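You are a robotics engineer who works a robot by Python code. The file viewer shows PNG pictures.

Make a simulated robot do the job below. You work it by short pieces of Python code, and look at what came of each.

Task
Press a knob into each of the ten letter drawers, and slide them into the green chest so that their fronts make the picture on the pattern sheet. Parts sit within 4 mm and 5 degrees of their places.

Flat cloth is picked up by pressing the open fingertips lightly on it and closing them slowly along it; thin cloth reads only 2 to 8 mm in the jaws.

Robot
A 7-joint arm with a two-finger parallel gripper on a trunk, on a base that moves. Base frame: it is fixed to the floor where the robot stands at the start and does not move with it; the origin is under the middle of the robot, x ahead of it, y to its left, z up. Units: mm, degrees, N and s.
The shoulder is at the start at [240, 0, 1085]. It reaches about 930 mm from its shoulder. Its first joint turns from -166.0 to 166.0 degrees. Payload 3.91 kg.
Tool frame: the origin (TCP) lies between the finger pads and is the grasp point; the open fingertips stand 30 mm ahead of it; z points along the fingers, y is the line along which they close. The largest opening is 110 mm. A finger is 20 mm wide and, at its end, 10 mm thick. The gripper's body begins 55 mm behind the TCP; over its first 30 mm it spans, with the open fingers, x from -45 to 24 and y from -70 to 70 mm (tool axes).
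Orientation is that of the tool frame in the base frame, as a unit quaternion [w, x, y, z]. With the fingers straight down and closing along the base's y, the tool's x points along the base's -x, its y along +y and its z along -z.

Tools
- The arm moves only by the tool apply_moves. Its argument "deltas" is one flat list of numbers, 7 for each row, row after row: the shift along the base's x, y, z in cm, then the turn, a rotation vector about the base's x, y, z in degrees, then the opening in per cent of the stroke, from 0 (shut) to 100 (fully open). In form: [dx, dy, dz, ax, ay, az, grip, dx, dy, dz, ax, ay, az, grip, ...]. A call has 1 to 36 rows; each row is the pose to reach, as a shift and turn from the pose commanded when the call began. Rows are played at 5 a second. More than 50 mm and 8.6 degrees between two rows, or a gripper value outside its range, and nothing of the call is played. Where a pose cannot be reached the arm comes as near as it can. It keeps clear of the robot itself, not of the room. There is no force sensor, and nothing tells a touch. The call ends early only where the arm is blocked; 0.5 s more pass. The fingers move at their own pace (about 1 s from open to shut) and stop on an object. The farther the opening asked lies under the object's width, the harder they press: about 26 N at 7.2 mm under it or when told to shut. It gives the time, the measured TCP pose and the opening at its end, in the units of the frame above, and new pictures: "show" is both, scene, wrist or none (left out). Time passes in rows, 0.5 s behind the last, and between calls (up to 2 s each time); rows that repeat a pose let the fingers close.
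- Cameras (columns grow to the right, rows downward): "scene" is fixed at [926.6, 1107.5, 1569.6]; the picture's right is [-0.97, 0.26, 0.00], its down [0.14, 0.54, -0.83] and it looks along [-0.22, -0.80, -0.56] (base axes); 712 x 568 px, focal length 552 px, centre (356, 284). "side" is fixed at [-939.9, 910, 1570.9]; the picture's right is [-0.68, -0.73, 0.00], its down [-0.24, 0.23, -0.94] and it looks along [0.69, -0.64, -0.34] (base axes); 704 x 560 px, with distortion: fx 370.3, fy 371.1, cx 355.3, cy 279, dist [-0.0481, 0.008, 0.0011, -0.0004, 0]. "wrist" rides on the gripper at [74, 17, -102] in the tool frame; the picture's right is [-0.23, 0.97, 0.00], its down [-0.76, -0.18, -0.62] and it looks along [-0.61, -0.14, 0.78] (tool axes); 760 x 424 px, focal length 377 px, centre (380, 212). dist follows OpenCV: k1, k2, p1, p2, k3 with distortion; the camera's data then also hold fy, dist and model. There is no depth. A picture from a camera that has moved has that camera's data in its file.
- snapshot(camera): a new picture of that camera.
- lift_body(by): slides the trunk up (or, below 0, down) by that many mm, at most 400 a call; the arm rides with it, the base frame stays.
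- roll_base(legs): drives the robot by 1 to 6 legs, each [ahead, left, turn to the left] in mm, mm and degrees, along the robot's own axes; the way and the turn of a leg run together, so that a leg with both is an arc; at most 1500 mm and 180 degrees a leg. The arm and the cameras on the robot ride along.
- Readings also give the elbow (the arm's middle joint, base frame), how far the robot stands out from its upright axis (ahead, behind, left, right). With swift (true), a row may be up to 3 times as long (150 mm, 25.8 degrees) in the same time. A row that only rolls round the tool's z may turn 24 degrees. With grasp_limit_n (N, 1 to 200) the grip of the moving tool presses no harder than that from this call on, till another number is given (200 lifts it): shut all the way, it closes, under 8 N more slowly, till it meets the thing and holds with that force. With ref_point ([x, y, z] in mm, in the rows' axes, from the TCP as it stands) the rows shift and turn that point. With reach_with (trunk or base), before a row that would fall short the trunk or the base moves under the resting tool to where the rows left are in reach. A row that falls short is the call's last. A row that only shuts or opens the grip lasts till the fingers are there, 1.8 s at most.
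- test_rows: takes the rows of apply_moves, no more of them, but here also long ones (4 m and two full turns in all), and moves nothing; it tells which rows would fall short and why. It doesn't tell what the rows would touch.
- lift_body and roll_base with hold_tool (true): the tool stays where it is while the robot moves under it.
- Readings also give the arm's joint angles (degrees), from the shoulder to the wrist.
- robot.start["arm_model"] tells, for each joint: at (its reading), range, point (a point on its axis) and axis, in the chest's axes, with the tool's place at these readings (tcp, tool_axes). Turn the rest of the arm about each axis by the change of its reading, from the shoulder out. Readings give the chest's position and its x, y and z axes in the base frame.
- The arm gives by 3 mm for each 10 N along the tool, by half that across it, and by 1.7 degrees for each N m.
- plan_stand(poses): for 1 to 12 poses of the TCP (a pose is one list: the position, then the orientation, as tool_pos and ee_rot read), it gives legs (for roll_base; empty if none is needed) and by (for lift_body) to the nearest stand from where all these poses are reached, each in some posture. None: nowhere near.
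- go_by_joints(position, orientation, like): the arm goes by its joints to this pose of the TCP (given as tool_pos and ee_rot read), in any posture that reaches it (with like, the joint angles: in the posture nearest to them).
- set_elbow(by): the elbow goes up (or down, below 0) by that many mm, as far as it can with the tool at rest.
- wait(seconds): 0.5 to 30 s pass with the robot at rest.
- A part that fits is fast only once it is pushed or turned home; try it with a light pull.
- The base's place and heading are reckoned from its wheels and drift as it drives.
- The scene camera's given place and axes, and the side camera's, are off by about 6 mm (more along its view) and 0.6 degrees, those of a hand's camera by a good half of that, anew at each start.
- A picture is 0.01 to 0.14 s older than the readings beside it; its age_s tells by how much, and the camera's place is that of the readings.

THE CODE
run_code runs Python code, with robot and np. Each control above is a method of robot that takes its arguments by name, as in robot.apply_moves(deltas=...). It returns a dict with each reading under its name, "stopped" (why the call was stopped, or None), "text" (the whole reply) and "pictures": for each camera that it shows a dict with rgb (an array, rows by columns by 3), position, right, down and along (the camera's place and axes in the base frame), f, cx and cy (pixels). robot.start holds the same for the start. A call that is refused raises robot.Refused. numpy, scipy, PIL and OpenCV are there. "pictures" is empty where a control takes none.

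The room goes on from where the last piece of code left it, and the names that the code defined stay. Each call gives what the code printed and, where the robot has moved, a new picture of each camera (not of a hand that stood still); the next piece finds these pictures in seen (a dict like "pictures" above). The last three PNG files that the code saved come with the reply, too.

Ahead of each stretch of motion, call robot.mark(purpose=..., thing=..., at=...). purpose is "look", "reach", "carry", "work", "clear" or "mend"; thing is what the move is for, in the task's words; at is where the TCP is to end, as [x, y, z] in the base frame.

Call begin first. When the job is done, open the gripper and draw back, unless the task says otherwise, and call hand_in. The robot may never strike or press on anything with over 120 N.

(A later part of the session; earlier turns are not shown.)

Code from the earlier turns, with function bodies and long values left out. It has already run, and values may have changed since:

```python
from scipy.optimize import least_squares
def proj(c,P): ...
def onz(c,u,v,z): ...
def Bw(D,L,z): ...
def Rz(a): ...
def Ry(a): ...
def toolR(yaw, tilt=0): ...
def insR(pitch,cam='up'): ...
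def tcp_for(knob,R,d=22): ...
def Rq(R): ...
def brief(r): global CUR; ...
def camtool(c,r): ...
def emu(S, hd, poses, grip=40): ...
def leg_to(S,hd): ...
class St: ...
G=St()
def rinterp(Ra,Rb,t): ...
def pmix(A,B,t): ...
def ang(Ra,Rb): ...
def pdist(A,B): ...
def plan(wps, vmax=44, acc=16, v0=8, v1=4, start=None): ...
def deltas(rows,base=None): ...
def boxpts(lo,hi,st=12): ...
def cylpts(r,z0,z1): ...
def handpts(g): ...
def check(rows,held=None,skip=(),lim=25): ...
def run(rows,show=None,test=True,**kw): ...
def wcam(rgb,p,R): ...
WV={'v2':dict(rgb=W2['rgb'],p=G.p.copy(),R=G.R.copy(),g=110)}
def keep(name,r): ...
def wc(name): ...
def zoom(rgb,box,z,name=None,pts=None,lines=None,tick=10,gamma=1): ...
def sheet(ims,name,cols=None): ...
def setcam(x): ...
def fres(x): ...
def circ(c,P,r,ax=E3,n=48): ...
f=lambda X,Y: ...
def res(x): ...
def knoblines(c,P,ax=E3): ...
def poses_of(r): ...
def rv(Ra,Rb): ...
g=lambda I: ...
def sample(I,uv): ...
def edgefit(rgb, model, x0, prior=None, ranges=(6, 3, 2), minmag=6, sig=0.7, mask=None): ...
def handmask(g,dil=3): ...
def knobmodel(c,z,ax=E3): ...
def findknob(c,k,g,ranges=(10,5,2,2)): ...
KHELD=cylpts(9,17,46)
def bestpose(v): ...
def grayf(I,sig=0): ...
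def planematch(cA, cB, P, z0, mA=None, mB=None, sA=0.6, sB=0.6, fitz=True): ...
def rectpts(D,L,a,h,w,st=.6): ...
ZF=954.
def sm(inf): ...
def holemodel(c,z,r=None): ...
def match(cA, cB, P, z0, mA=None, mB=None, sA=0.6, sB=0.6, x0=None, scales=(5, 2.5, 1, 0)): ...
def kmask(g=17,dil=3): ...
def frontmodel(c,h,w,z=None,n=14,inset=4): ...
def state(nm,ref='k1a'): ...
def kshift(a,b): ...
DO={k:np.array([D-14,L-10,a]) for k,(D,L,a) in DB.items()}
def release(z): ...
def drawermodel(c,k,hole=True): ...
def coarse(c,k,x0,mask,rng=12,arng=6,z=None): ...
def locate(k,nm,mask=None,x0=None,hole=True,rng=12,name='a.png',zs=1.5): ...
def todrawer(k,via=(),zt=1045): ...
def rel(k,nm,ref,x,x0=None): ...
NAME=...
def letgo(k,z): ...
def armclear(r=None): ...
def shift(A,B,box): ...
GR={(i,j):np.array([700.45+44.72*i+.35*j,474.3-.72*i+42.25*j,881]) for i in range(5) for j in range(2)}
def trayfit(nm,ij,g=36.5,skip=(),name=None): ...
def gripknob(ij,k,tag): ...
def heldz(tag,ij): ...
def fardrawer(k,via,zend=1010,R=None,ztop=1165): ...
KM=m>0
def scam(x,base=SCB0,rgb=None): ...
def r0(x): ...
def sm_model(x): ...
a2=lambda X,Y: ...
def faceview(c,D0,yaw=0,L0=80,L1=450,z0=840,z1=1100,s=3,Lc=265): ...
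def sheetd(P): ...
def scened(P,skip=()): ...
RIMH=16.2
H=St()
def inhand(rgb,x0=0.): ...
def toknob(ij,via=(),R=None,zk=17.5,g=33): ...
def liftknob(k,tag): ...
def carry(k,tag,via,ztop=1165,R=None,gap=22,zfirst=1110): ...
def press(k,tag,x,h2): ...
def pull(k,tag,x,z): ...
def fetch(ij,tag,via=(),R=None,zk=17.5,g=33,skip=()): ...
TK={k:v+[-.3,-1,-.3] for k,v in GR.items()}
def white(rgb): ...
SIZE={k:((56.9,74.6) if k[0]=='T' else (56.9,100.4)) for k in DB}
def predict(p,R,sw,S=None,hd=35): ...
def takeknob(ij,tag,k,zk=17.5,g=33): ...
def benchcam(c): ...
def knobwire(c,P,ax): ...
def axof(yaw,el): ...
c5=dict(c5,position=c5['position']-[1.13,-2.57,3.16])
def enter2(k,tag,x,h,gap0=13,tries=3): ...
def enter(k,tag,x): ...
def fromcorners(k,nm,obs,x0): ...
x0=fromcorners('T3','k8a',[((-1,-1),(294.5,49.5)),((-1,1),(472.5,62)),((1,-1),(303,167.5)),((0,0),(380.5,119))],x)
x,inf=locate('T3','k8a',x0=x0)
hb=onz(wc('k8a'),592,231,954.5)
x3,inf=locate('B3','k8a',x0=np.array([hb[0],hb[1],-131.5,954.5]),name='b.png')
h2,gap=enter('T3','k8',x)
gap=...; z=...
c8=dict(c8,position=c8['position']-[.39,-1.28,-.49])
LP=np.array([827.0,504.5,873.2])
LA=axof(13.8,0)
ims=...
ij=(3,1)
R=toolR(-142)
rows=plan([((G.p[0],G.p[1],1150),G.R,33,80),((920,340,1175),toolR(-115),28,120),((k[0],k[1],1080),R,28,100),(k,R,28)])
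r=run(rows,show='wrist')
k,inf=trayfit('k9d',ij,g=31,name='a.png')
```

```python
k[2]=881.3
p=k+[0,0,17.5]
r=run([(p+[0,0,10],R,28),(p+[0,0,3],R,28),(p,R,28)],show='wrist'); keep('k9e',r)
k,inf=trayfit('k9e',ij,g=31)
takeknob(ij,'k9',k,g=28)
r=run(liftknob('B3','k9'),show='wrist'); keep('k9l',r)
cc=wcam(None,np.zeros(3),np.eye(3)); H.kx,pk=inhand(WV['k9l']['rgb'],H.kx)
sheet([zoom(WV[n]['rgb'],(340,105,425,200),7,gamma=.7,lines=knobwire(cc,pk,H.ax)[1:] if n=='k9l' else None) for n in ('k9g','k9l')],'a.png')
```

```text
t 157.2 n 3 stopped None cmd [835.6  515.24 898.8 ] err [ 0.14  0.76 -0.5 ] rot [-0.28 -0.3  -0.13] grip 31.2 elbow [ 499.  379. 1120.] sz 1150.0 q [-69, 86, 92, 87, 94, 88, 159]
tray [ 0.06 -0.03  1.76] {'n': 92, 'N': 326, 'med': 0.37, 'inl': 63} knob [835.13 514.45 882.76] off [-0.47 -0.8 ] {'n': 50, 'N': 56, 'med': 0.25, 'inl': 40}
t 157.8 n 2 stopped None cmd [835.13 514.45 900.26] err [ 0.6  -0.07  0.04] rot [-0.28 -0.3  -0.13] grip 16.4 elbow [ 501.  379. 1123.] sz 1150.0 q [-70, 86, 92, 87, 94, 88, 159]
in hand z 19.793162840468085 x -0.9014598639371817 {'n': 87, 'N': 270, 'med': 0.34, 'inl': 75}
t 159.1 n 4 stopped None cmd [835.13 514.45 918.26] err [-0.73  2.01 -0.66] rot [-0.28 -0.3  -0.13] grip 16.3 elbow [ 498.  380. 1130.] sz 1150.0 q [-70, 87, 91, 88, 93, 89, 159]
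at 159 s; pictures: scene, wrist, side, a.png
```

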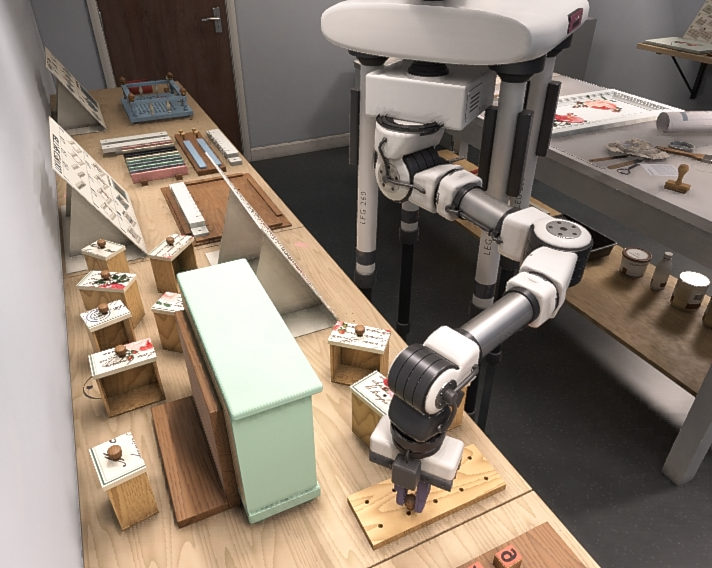

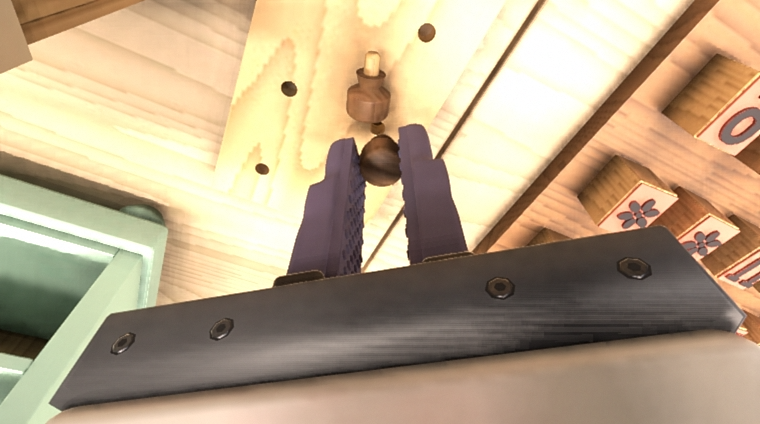

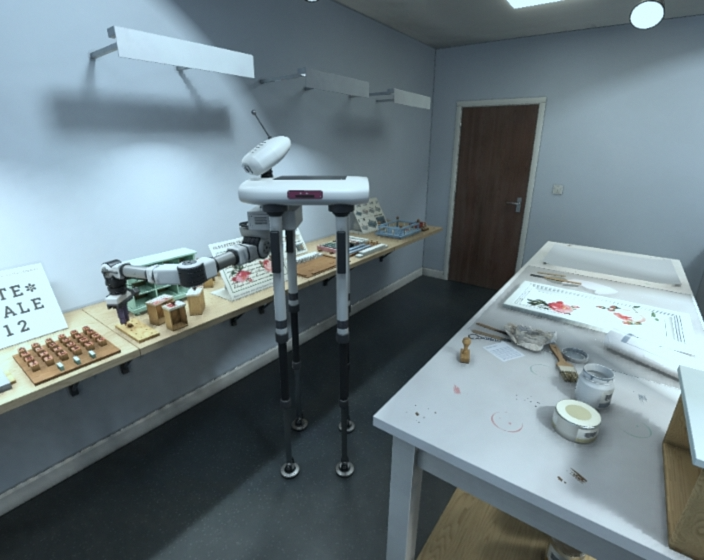

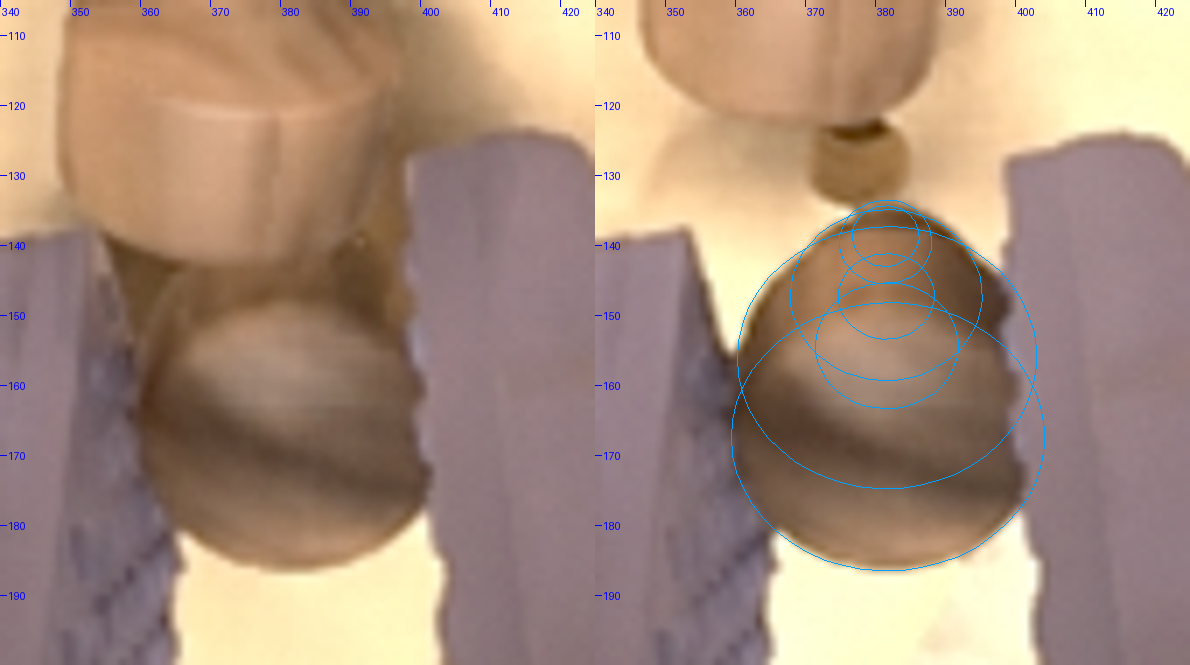

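```python
H.zk=19.0; H.kx=inhand(WV['k9l']['rgb'],-.5)[0]
R=toolR(-110); e=np.array([*DO['B3'][:2],ZF+RIMH+26])-H.zk*R[:,2]
rows=plan([((G.p[0],G.p[1],1120),G.R,0,100),((915,330,1180),toolR(-128),0,120),((e[0],e[1],1165),R,0,70),(e,R,0)],v0=14,acc=13); print(len(rows),check(rows,KHELD,skip=('tray','table')))
r=run(rows,show='wrist'); keep('k9a',r); print(armclear()); assert r['grip_width']>15
x,inf=locate('B3','k9a',rng=6)
```

```text
24 {'B3': (15, 23)}
t 164.3 n 24 stopped None cmd [1028.36  -16.47 1015.2 ] err [-1.62 -1.88  0.3 ] rot [ 0.    0.   -0.19] grip 16.3 elbow [ 805.  266. 1233.] sz 1149.2 q [-15, 104, 89, 108, 77, 87, 53]
({'upper': ('chest', 143), 'elbow': ('chest', 116), 'fore': ('sheet', 83)}, 'swivel', -80, 'dist', 480, array([ 554.,   22., 1149.]))
B3 front [1026.13  -13.16 -130.34  954.35] {'n': 83, 'N': 114, 'med': 0.22, 'inl': 67}
at 164 s; pictures: scene, wrist, side, a.png
```

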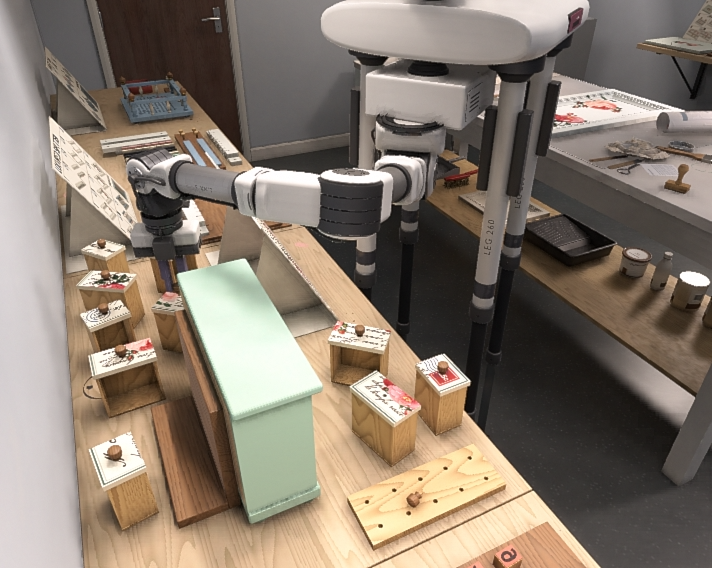

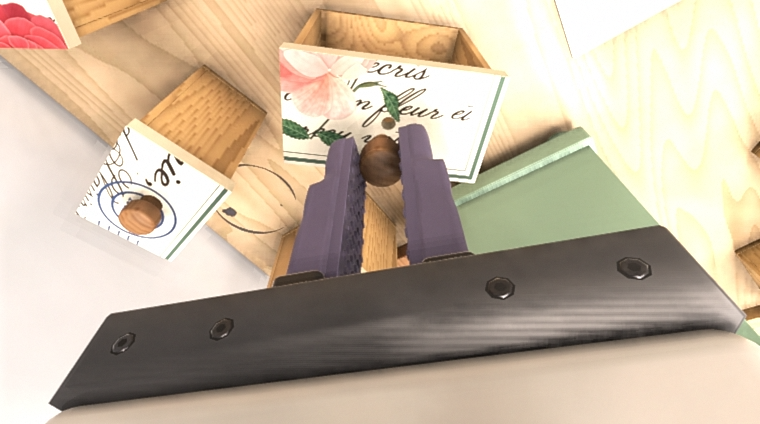

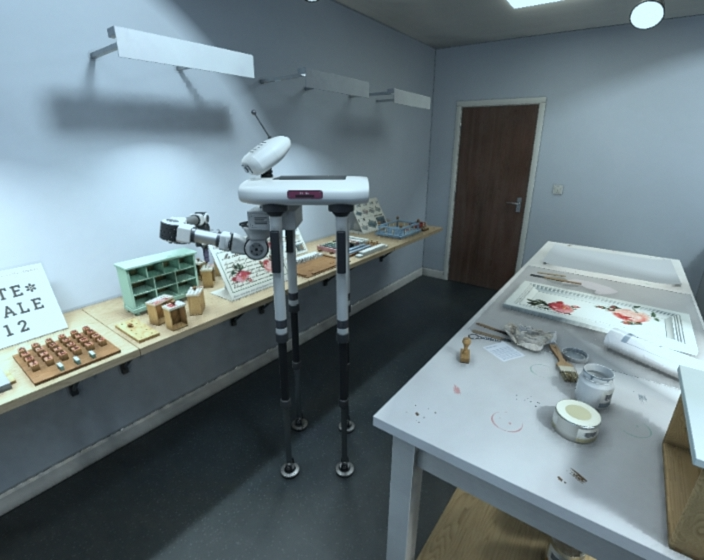

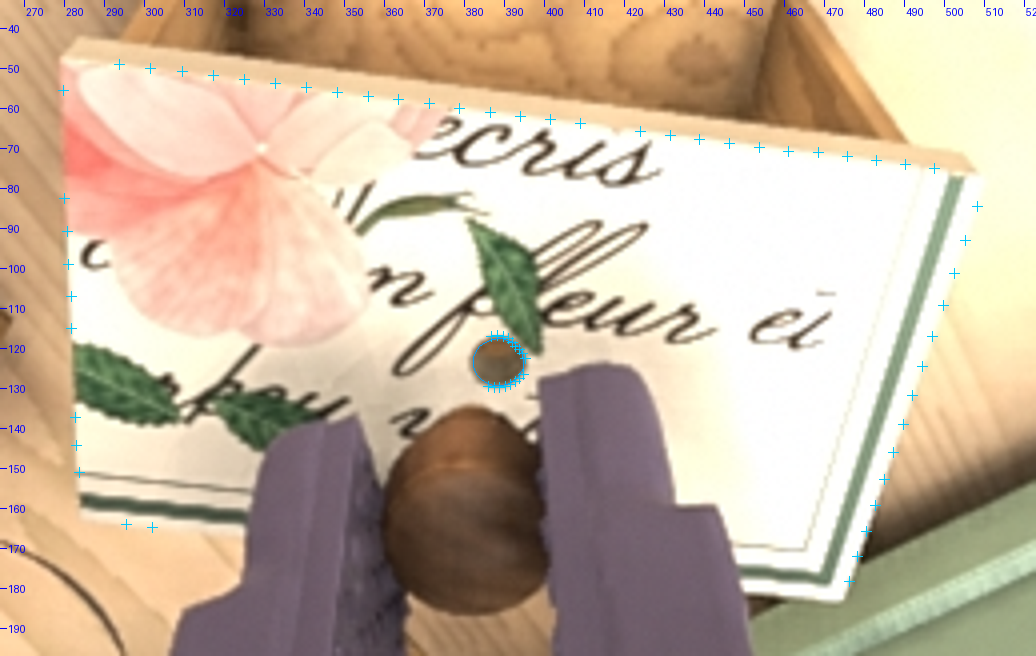

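```python
h2,gap=enter('B3','k9',x)
if gap<4: z,gap=press('B3','k9',x,h2)
c9=wc('k9l'); 
GONE=set(GR)
def holesfit(nm,mask,x0=(0,0,0),yaw=False):
    c=wc(nm)
    def model(x):
        o=[holemodel(c,(P+x)[2]-16.5,3.2)((P+x)[:2]) for P in GR.values()]
        return [np.concatenate([a[i] for a in o]) for i in range(3)]
    x,inf=edgefit(c['rgb'],model,np.array(x0,float),prior=lambda x:[(x[2]-x0[2])/2],ranges=(6,3,2,1.5),mask=mask,minmag=10); return x,inf
xo,inf=holesfit('k9l',KM); print(xo,sm(inf))
c9=dict(c9,position=c9['position']-xo)
zoom(c9['rgb'],(320,35,420,140),8,'a.png',lines=knobwire(c9,LP,LA))
TAU=12
Rp=toolR(14,TAU); print('pick',predict(LP-24*Rp[:,2],Rp,-87))
for hd in(-40,-50,-60):
    Rq_=Rz(hd)@Ry(-(90-TAU))@np.diag([1.,-1,-1]); pk=np.array([*DO['B1'][:2],ZF+12.2])-Rq_@[-1,0,25.5]
    print(hd,predict(pk,Rq_,-85),{a:round(b,1) for a,b in scened(handpts(16)@Rq_.T+pk).items() if b<30})
```

```text
in hand -0.48782123997191507
t 165.2 n 3 stopped None cmd [1025.96  -13.61  999.55] err [-0.67 -1.11  1.75] rot [ 0.    0.   -0.19] grip 16.3 elbow [ 804.  271. 1227.] sz 1149.2 q [-16, 102, 91, 109, 78, 85, 52]
 over hole: off [-0.67 -0.43] gap 10.595356793865836 match [-0.67 -0.43 -0.6   0.03] 0.21
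t 166.3 n 4 stopped None cmd [1025.53  -13.89  991.46] err [-1.36 -0.31  6.24] rot [-0.04 -0.16 -0.11] grip 16.3 elbow [ 801.  274. 1225.] sz 1149.7 q [-16, 102, 91, 109, 79, 85, 52]
 entered: off [ 0.27 -1.23] gap 8.190479354033801 match [-0.16 -1.51 -6.29 -0.06] 0.22 knob -0.5745533589103767
[ 1.28 -0.97 -0.6 ] {'n': 106, 'N': 300, 'med': 0.26, 'inl': 90}
pick ([('T4', 170), ('T4', 143), ('chest', 44)], [539.0, 382.0, 1134.0], [-63, 88, 96, 82, 92, 96, 2])
-40 ([('sheet', 240), ('T4', 281), ('T4', 83)], [343.0, 310.0, 1103.0], [-97, 84, 105, 99, 16, 69, 100]) {'T4': np.float64(1.3), 'B1': np.float64(2.5)}
-50 ([('sheet', 240), ('T4', 250), ('T4', 91)], [375.0, 331.0, 1102.0], [-90, 84, 104, 92, 17, 80, 102]) {'T4': np.float64(6.4), 'B1': np.float64(2.5)}
-60 ([('T4', 230), ('T4', 219), ('T4', 94)], [411.0, 349.0, 1100.0], [-84, 83, 103, 85, 18, 90, 104]) {'T4': np.float64(14.4), 'B1': np.float64(2.5)}
at 166 s; pictures: scene, wrist, side, a.png
```

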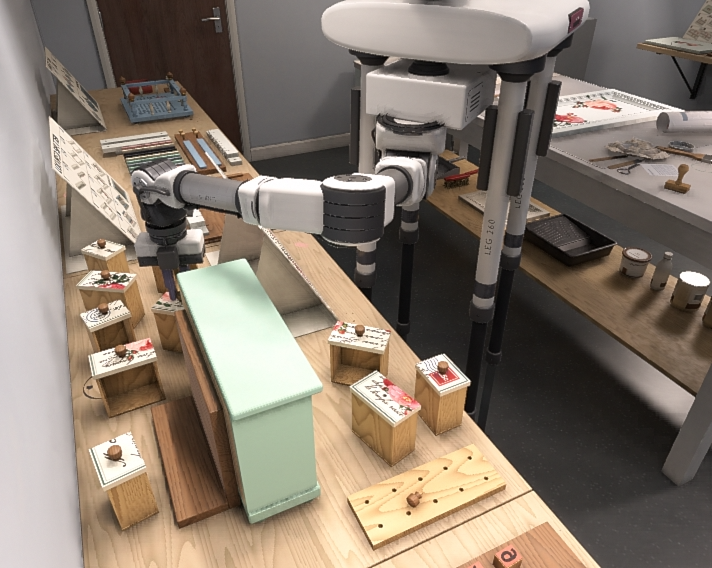

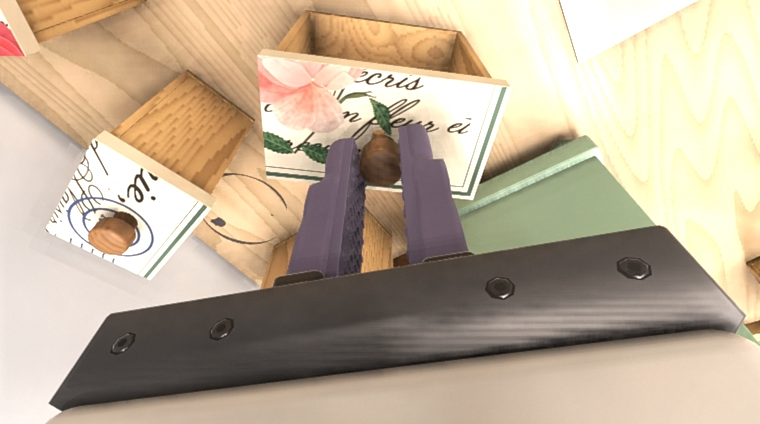

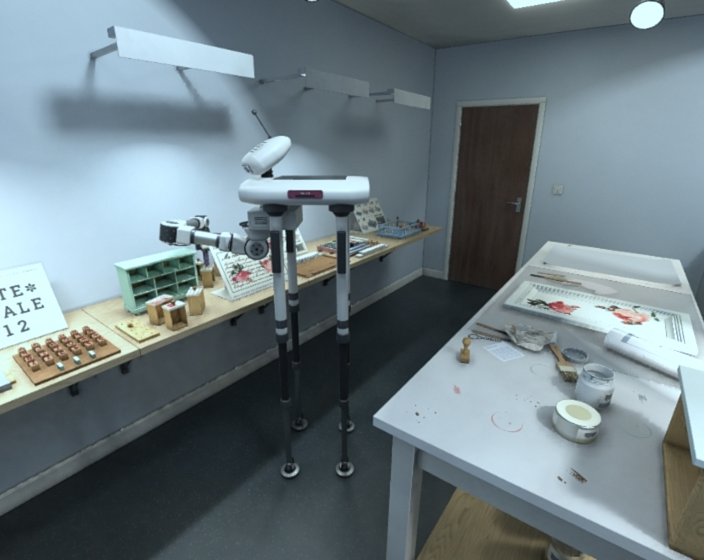

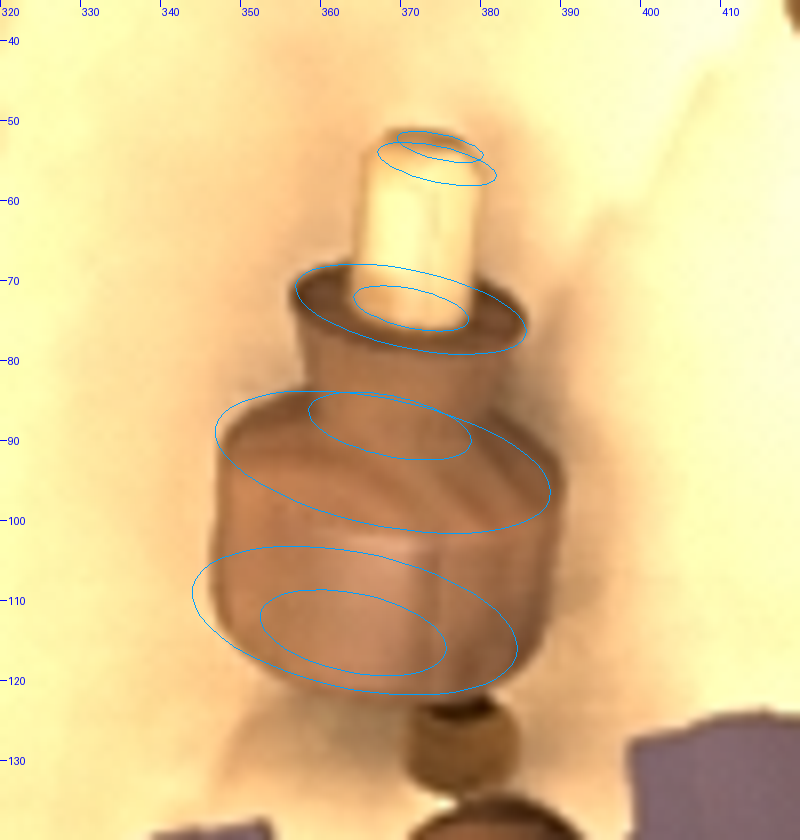

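```python
def retry(k,tag,x,h2,zf,extra=(0,0)):
    R=G.R; off=H.off; robot.mark(purpose='mend',thing='line the peg up with the hole again',at=Bw(*G.p).tolist())
    q=np.array([h2[0]+extra[0],h2[1]+extra[1],zf+RIMH])-off
    r=run([(np.array([G.p[0],G.p[1],q[2]+9.5]),R,0)]+[(q+[0,0,z],R,0) for z in (10.5,8.5,6.5,4.5,2.8)],show='wrist'); keep(tag+'c',r)
    h2,d,e=rel(k,tag+'c',tag+'a',x); gap=(G.p+off)[2]-h2[2]-RIMH
    print(' entered: off',h2[:2]-(G.p+off)[:2],'gap',gap,'match',d,e); return h2,gap
h2,gap=retry('B3','k9',x,h2,953.9,(-.1,0))
if gap<4.5:
    robot.mark(purpose='work',thing='press the knob into the drawer '+NAME['B3'],at=Bw(*G.p).tolist()); z,gap=press('B3','k9',x,h2)
```

```text
t 167.7 n 6 stopped None cmd [1025.7   -15.13  991.9 ] err [-0.57  1.15  0.  ] rot [ 0.1   0.06 -0.11] grip 16.3 elbow [ 806.  270. 1226.] sz 1149.9 q [-16, 102, 91, 109, 79, 85, 52]
 entered: off [-0.51 -0.34] gap 2.8758821061771194 match [-0.78 -1.85 -0.53 -0.04] 0.27
t 168.5 n 3 stopped None cmd [1025.7   -15.13  983.52] err [0.36 0.16 6.38] rot [ 0.03 -0.51 -0.27] grip 16.3 elbow [ 805.  271. 1221.] sz 1149.4 q [-16, 102, 92, 109, 80, 84, 52]
 pressed: gap 0.4038384000859203 overtravel 5.903838400085874 match [-0.74 -1.35 -6.43 -0.22] 0.31 knob -0.4211366589241213
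at 169 s; pictures: scene, wrist, side, b.png
```

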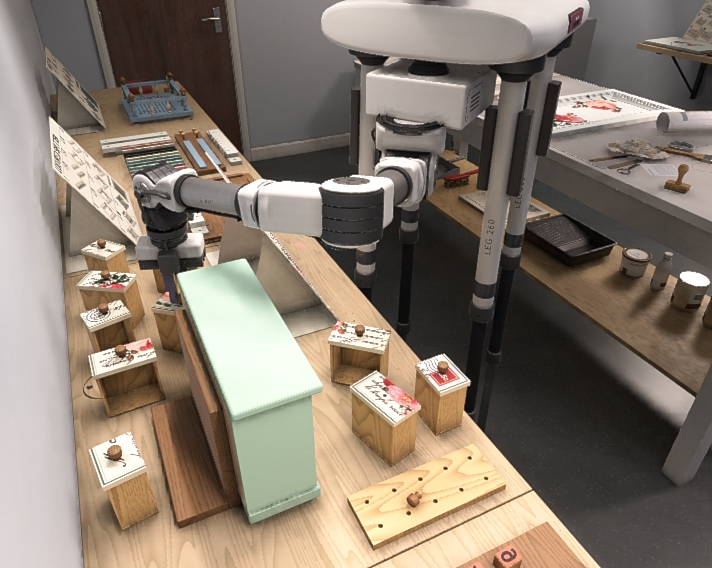

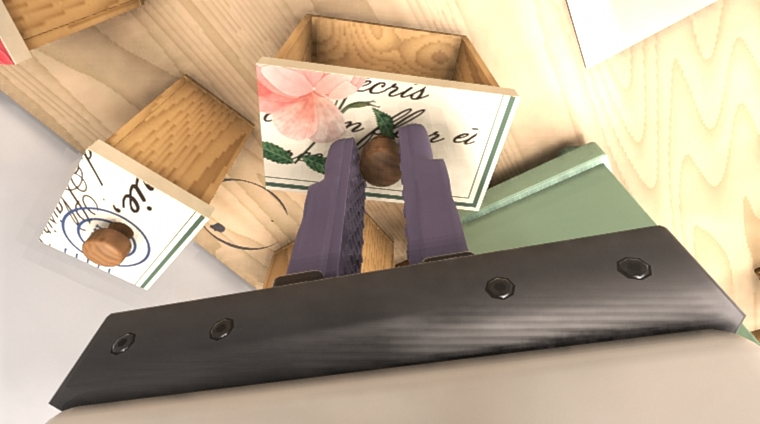

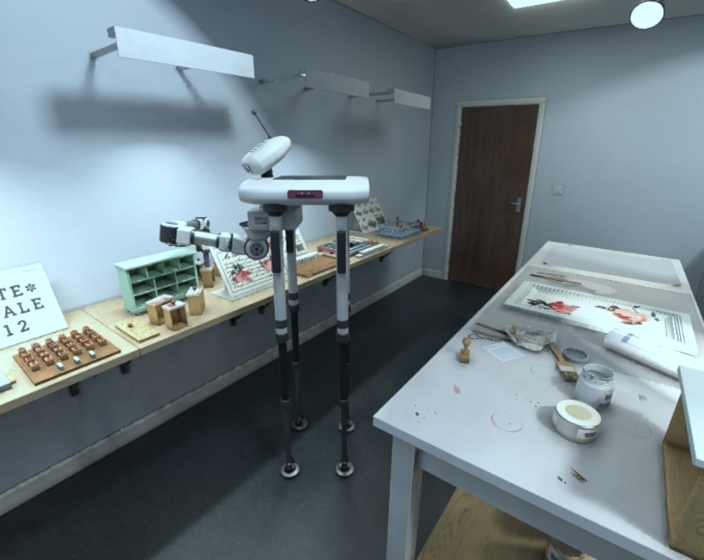

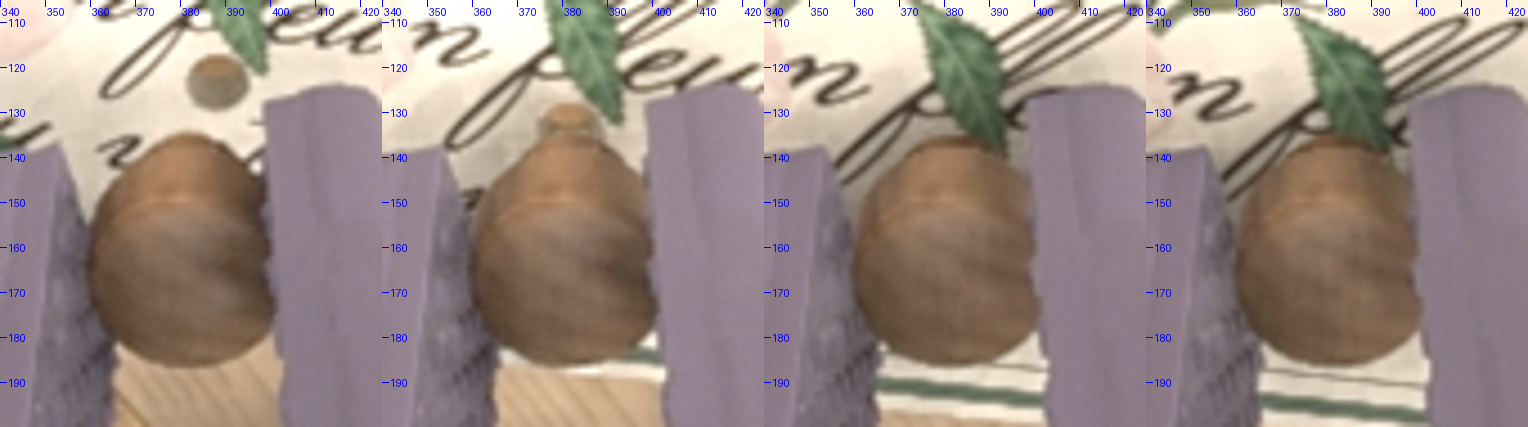

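```python
def revmodel(c,pose,circles=((0,8.7),(8.7,8.7),(16.5,5.8),(24.3,2.2)),segs=(((.8,8.7),(8,8.7)),((18,2.9),(23,2.9)),((13,4.9),(16,5.7)))):
    def m(x):
        P,ax=pose(x); v=np.array(c['position'])-P; v-=ax*(v@ax); dist=np.linalg.norm(v); v/=dist; w=np.cross(ax,v); A=[];B=[]
        for (d0,r0),(d1,r1) in segs:
            for s in(1,-1):
                for t in np.linspace(0,1,7):
                    f=lambda t:P-(d0+(d1-d0)*t)*ax+(r0+(r1-r0)*t)*(s*w+v*r0/dist); A.append(f(t));B.append(f(t+.02))
        for d,r in circles:
            sg=-1 if ((np.array(c['position'])-P)@ax>0)==(d<4) else 1
            for a in np.radians(np.arange(-60,61,12)):
                f=lambda a:P-d*ax+r*(sg*v*np.cos(a)+w*np.sin(a))
                if d in(0,24.3,16.5): A.append(f(a));B.append(f(a+.02))
        return proj(c,np.array(A)),proj(c,np.array(B)),np.zeros(len(A))
    return m
lie=lambda z:(lambda x:(np.array([x[0],x[1],z]),axof(x[2],0)))
xl,inf=edgefit(c9['rgb'],revmodel(c9,lie(873.2)),[826.3,505.8,20],ranges=(3,2,1.5)); print(xl,sm(inf))
LP=np.array([xl[0],xl[1],873.2]); LA=axof(xl[2],0)
zoom(c9['rgb'],(320,35,420,140),6,'b.png',lines=knobwire(c9,LP,LA))
letgo('B3',z)
Rp=toolR(xl[2],TAU); HC=np.array([-1,0,25.5]); pg=LP-4.35*LA-Rp@HC
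robot.mark(purpose='mend',thing='pick up the fallen knob',at=Bw(*pg).tolist())
ph=pg+[0,0,24]
rows=plan([((G.p[0],G.p[1],1160),toolR(-100),33,70),((915,330,1185),toolR(-40,4),33,120),((ph[0],ph[1],1080),Rp,33,100),(ph,Rp,33)]); print(len(rows),check(rows[2:],skip=('table',)))
r=run(rows,show='wrist'); keep('kah',r); print(armclear())
xo,inf=holesfit('kah',handmask(36.5)); print(xo,sm(inf))
c=wc('kah'); xl,inf=edgefit(c['rgb'],revmodel(c,lie(873.2+xo[2])),[LP[0]+xo[0],LP[1]+xo[1],xl[2]],ranges=(4,2,1.5)); print(xl,sm(inf))
zoom(c['rgb'],(300,90,480,230),7,'a.png',lines=knobwire(c,[xl[0],xl[1],873.2+xo[2]],axof(xl[2],0)),pts=inf['pts'])
```

```text
[826.52 505.72  19.04] {'n': 63, 'N': 75, 'med': 0.27, 'inl': 52}
t 169.4 n 2 stopped None cmd [1025.7   -15.13  989.43] err [0.46 0.14 0.27] rot [ 0.03 -0.51 -0.27] grip 36.3 elbow [ 807.  272. 1224.] sz 1149.2 q [-16, 102, 92, 110, 80, 84, 52]
26 {'B3': (22, 0)}
t 175.0 n 26 stopped None cmd [828.34 506.35 921.93] err [-4.47  0.7   0.27] rot [ 0.06 -0.01 -0.38] grip 36.3 elbow [ 541.  382. 1195.] sz 1149.3 q [-63, 98, 104, 82, 79, 90, -1]
({'upper': ('T4', 213), 'elbow': ('T4', 191), 'fore': ('chest', 58)}, 'swivel', -74, 'dist', 589, array([ 553.,   20., 1149.]))
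[ 3.36 -1.24 -0.86] {'n': 197, 'N': 300, 'med': 0.28, 'inl': 164}
[829.43 504.79  19.02] {'n': 67, 'N': 75, 'med': 0.47, 'inl': 53}
at 175 s; pictures: scene, wrist, side, b.png, a.png
```

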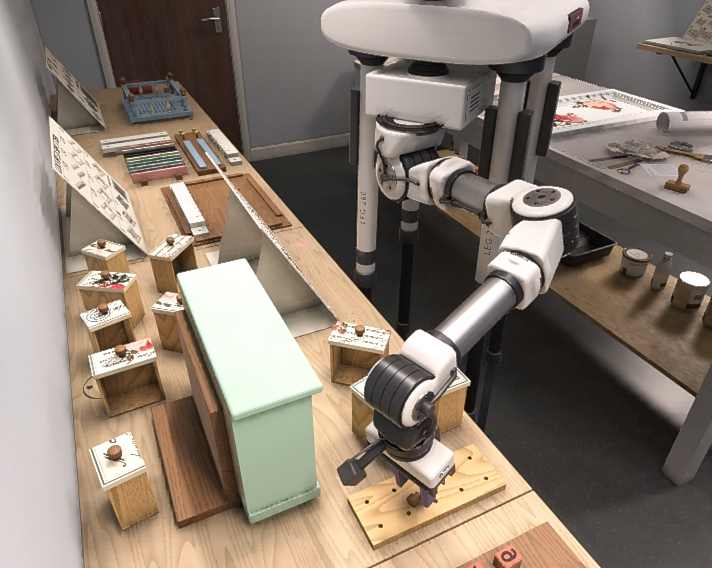

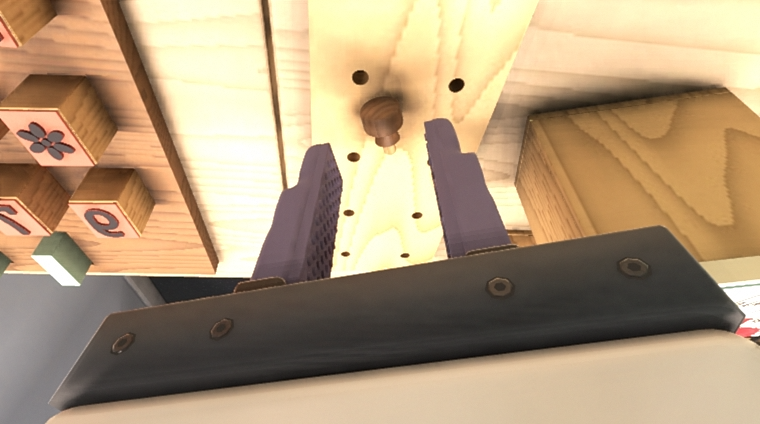

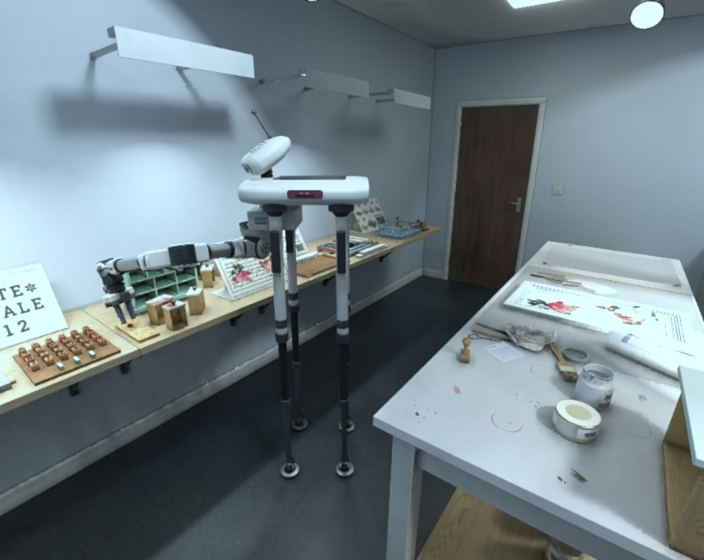

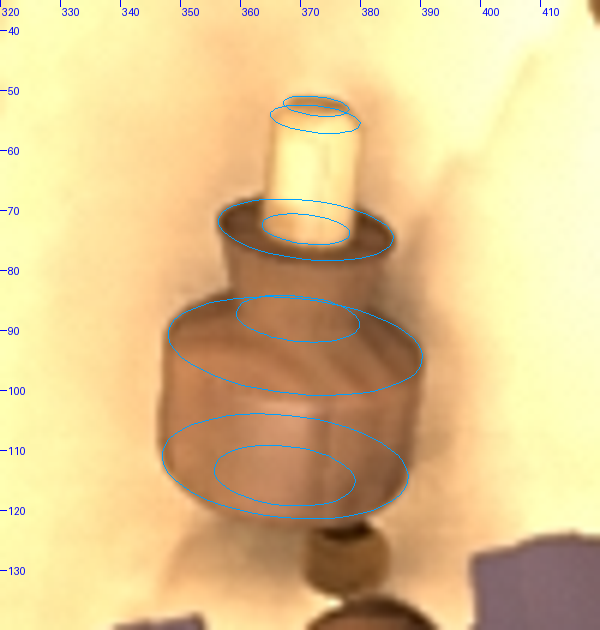

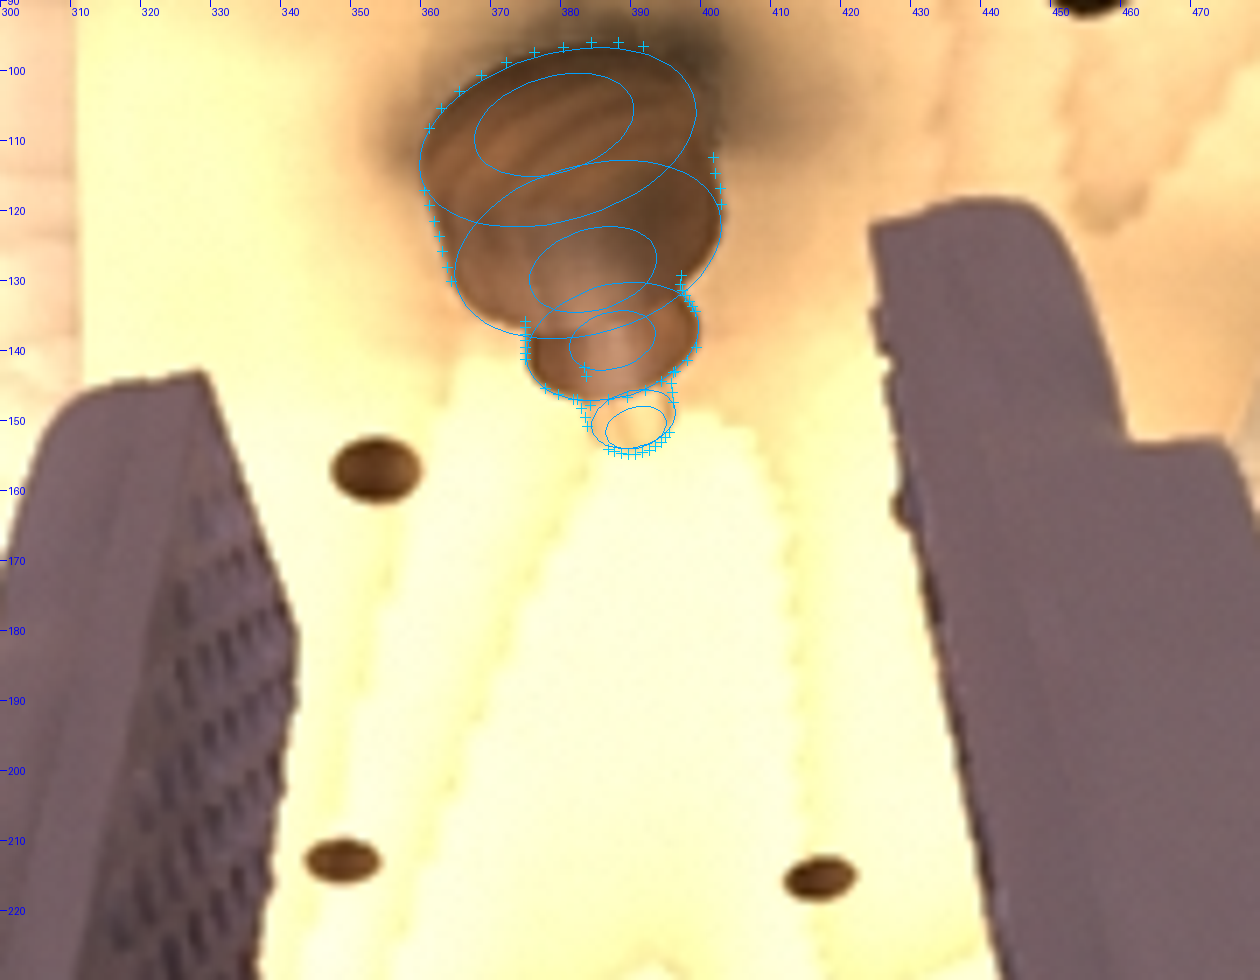

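```python
def liefit(nm,g,xl,xo):
    xo2,inf=holesfit(nm,handmask(g),xo); c=wc(nm)
    x,inf2=edgefit(c['rgb'],revmodel(c,lie(873.2+xo2[2])),[xl[0]+xo2[0]-xo[0],xl[1]+xo2[1]-xo[1],xl[2]],ranges=(3,2,1.5),mask=handmask(g,1)); print('tray',xo2,sm(inf),'knob',x,sm(inf2)); return x,xo2
def gpose(xl,xo): return np.array([xl[0],xl[1],873.2+xo[2]])-4.35*axof(xl[2],0)-Rp@HC
pg=gpose(xl,xo)
r=run([(pg+[0,0,z],Rp,33) for z in (16,8,3,1.2)],show='wrist'); keep('kad',r)
xl,xo=liefit('kad',36.5,xl,xo); pg=gpose(xl,xo); print('correction',pg-G.p); assert np.linalg.norm(pg-G.p)<5
r=run([(pg,Rp,29.),(pg,Rp,0.)],show='wrist'); keep('kag',r)
xl,xo=liefit('kag',16.5,xl,xo)
PK=Rp.T@(np.array([xl[0],xl[1],873.2+xo[2]])-G.p); AK=Rp.T@axof(xl[2],0); print('rim in tool',PK,'axis',AK,'head centre',PK-4.35*AK)
zoom(WV['kag']['rgb'],(320,100,450,220),8,'a.png',lines=knobwire(cc,PK,AK),gamma=.7)
```

```text
t 176.0 n 4 stopped None cmd [831.25 505.42 898.28] err [-1.67 -0.97  1.82] rot [ 0.06 -0.01 -0.38] grip 36.3 elbow [ 547.  380. 1185.] sz 1149.3 q [-62, 97, 105, 81, 81, 88, -1]
tray [ 1.73  0.05 -1.25] {'n': 161, 'N': 300, 'med': 0.37, 'inl': 137} knob [827.56 505.64  18.59] {'n': 59, 'N': 75, 'med': 0.32, 'inl': 49}
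correction [-1.88  0.88 -1.6 ]
t 176.9 n 2 stopped None cmd [829.37 506.3  896.68] err [-2.46  0.17  0.12] rot [ 0.06 -0.01 -0.38] grip 16.5 elbow [ 546.  385. 1179.] sz 1149.3 q [-62, 96, 106, 81, 81, 88, -1]
tray [ 1.49  0.3  -1.02] {'n': 87, 'N': 300, 'med': 0.31, 'inl': 69} knob [826.49 505.77  19.53] {'n': 41, 'N': 75, 'med': 0.17, 'inl': 34}
rim in tool [ 2.26 -0.44 24.56] axis [ 0.98 -0.01 -0.21] head centre [-1.99 -0.4  25.47]
at 177 s; pictures: scene, wrist, side, a.png
```

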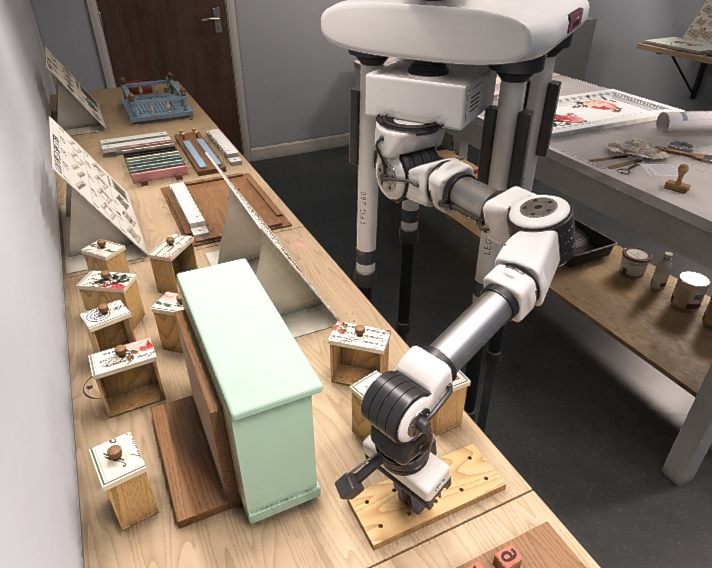

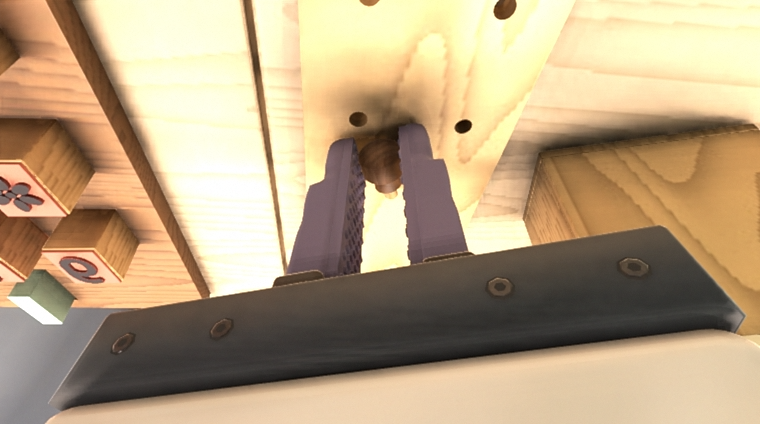

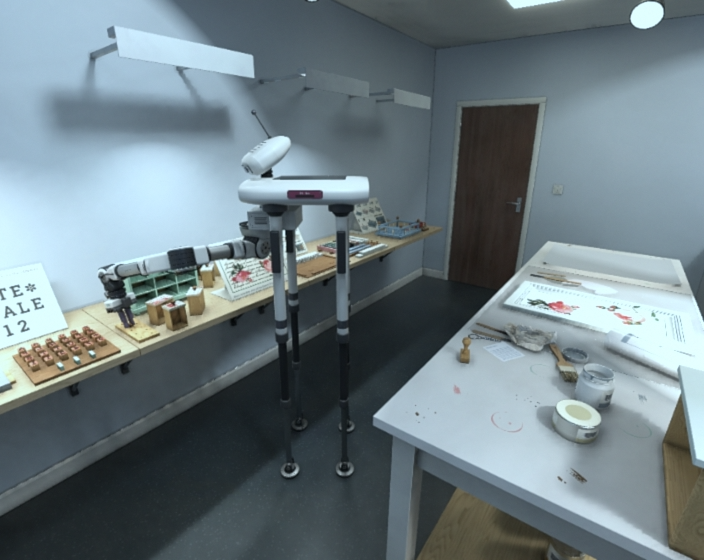

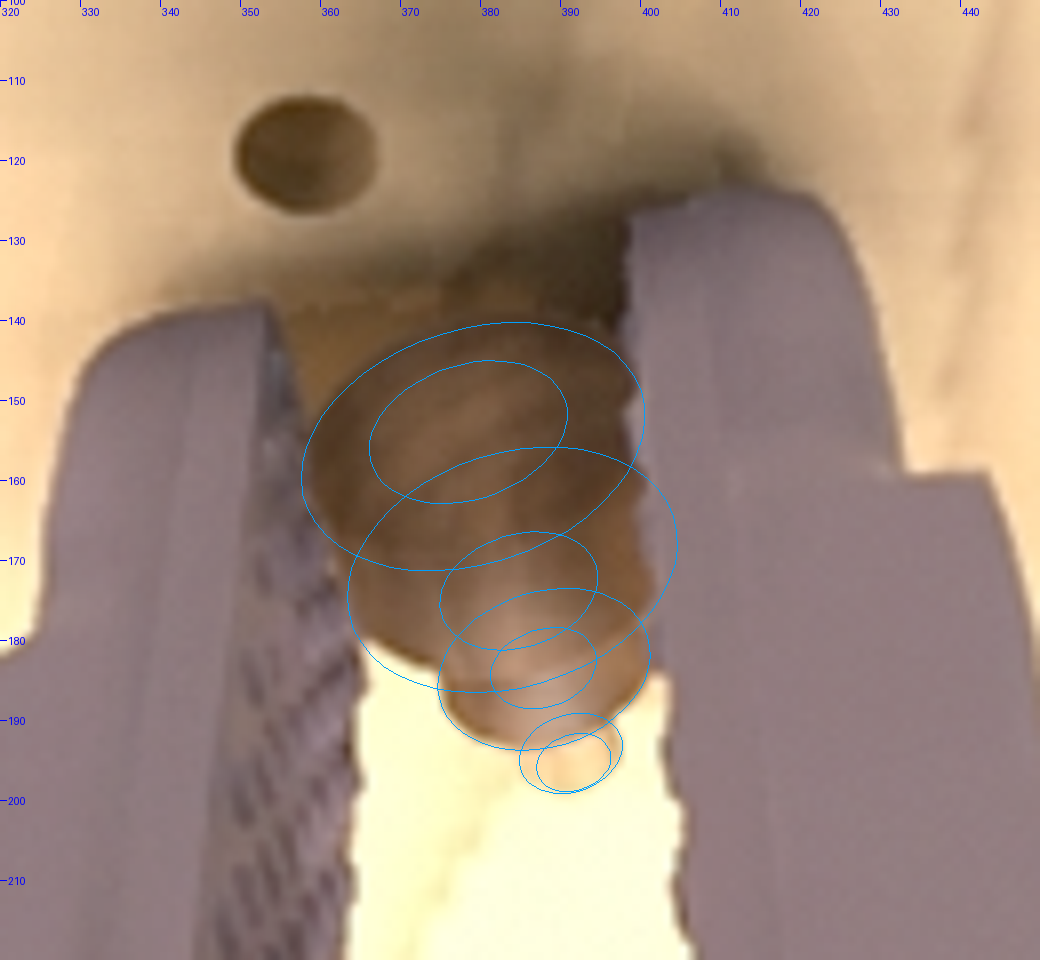

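```python
PK=np.array([2.6,-.2,24.5]); AK=np.array([np.cos(np.radians(TAU)),0,-np.sin(np.radians(TAU))])
Rh=Rz(-58)@Ry(-(90-TAU))@np.diag([1.,-1,-1]); print(Rh@AK)
e=np.array([*DO['B1'][:2],ZF+RIMH+24])-Rh@PK
held=np.array([PK-d*AK+[0,s,0] for d in(0,8,16,24.5) for s in(-5,0,5)])
p0=G.p.copy()
rows=plan([(p0+[0,0,60],Rp,0,30),((812,490,1030),rinterp(Rp,Rh,.45),0,120),(e+[-8,14,30],Rh,0,40),(e,Rh,0)],v0=5,acc=11); print(len(rows),check(rows,held,skip=('tray','table')))
r=run(rows,show='wrist'); keep('kaa',r); print(armclear())
x,inf=locate('B1','kaa',rng=8)
zoom(WV['kaa']['rgb'],(320,100,450,260),6,'b.png',lines=knobwire(cc,PK,AK),gamma=.7)
```

```text
[ 0. -0.  1.]
21 {'B1': (16, 20)}
t 181.4 n 21 stopped None cmd [784.49 394.83 996.75] err [-0.92  0.26  0.45] rot [-0.05 -0.23  0.38] grip 16.5 elbow [425. 312. 978.] sz 1149.7 q [-85, 60, 74, 88, 41, 100, 79]
({'upper': ('T4', 188), 'elbow': ('T4', 167), 'fore': ('T4', 71)}, 'swivel', -122, 'dist', 568, array([ 554.,   21., 1150.]))
B1 front [ 792.98  373.97 -165.61  954.76] {'n': 12, 'N': 114, 'med': 0.31, 'inl': 11}
at 181 s; pictures: scene, wrist, side, a.png, b.png
```

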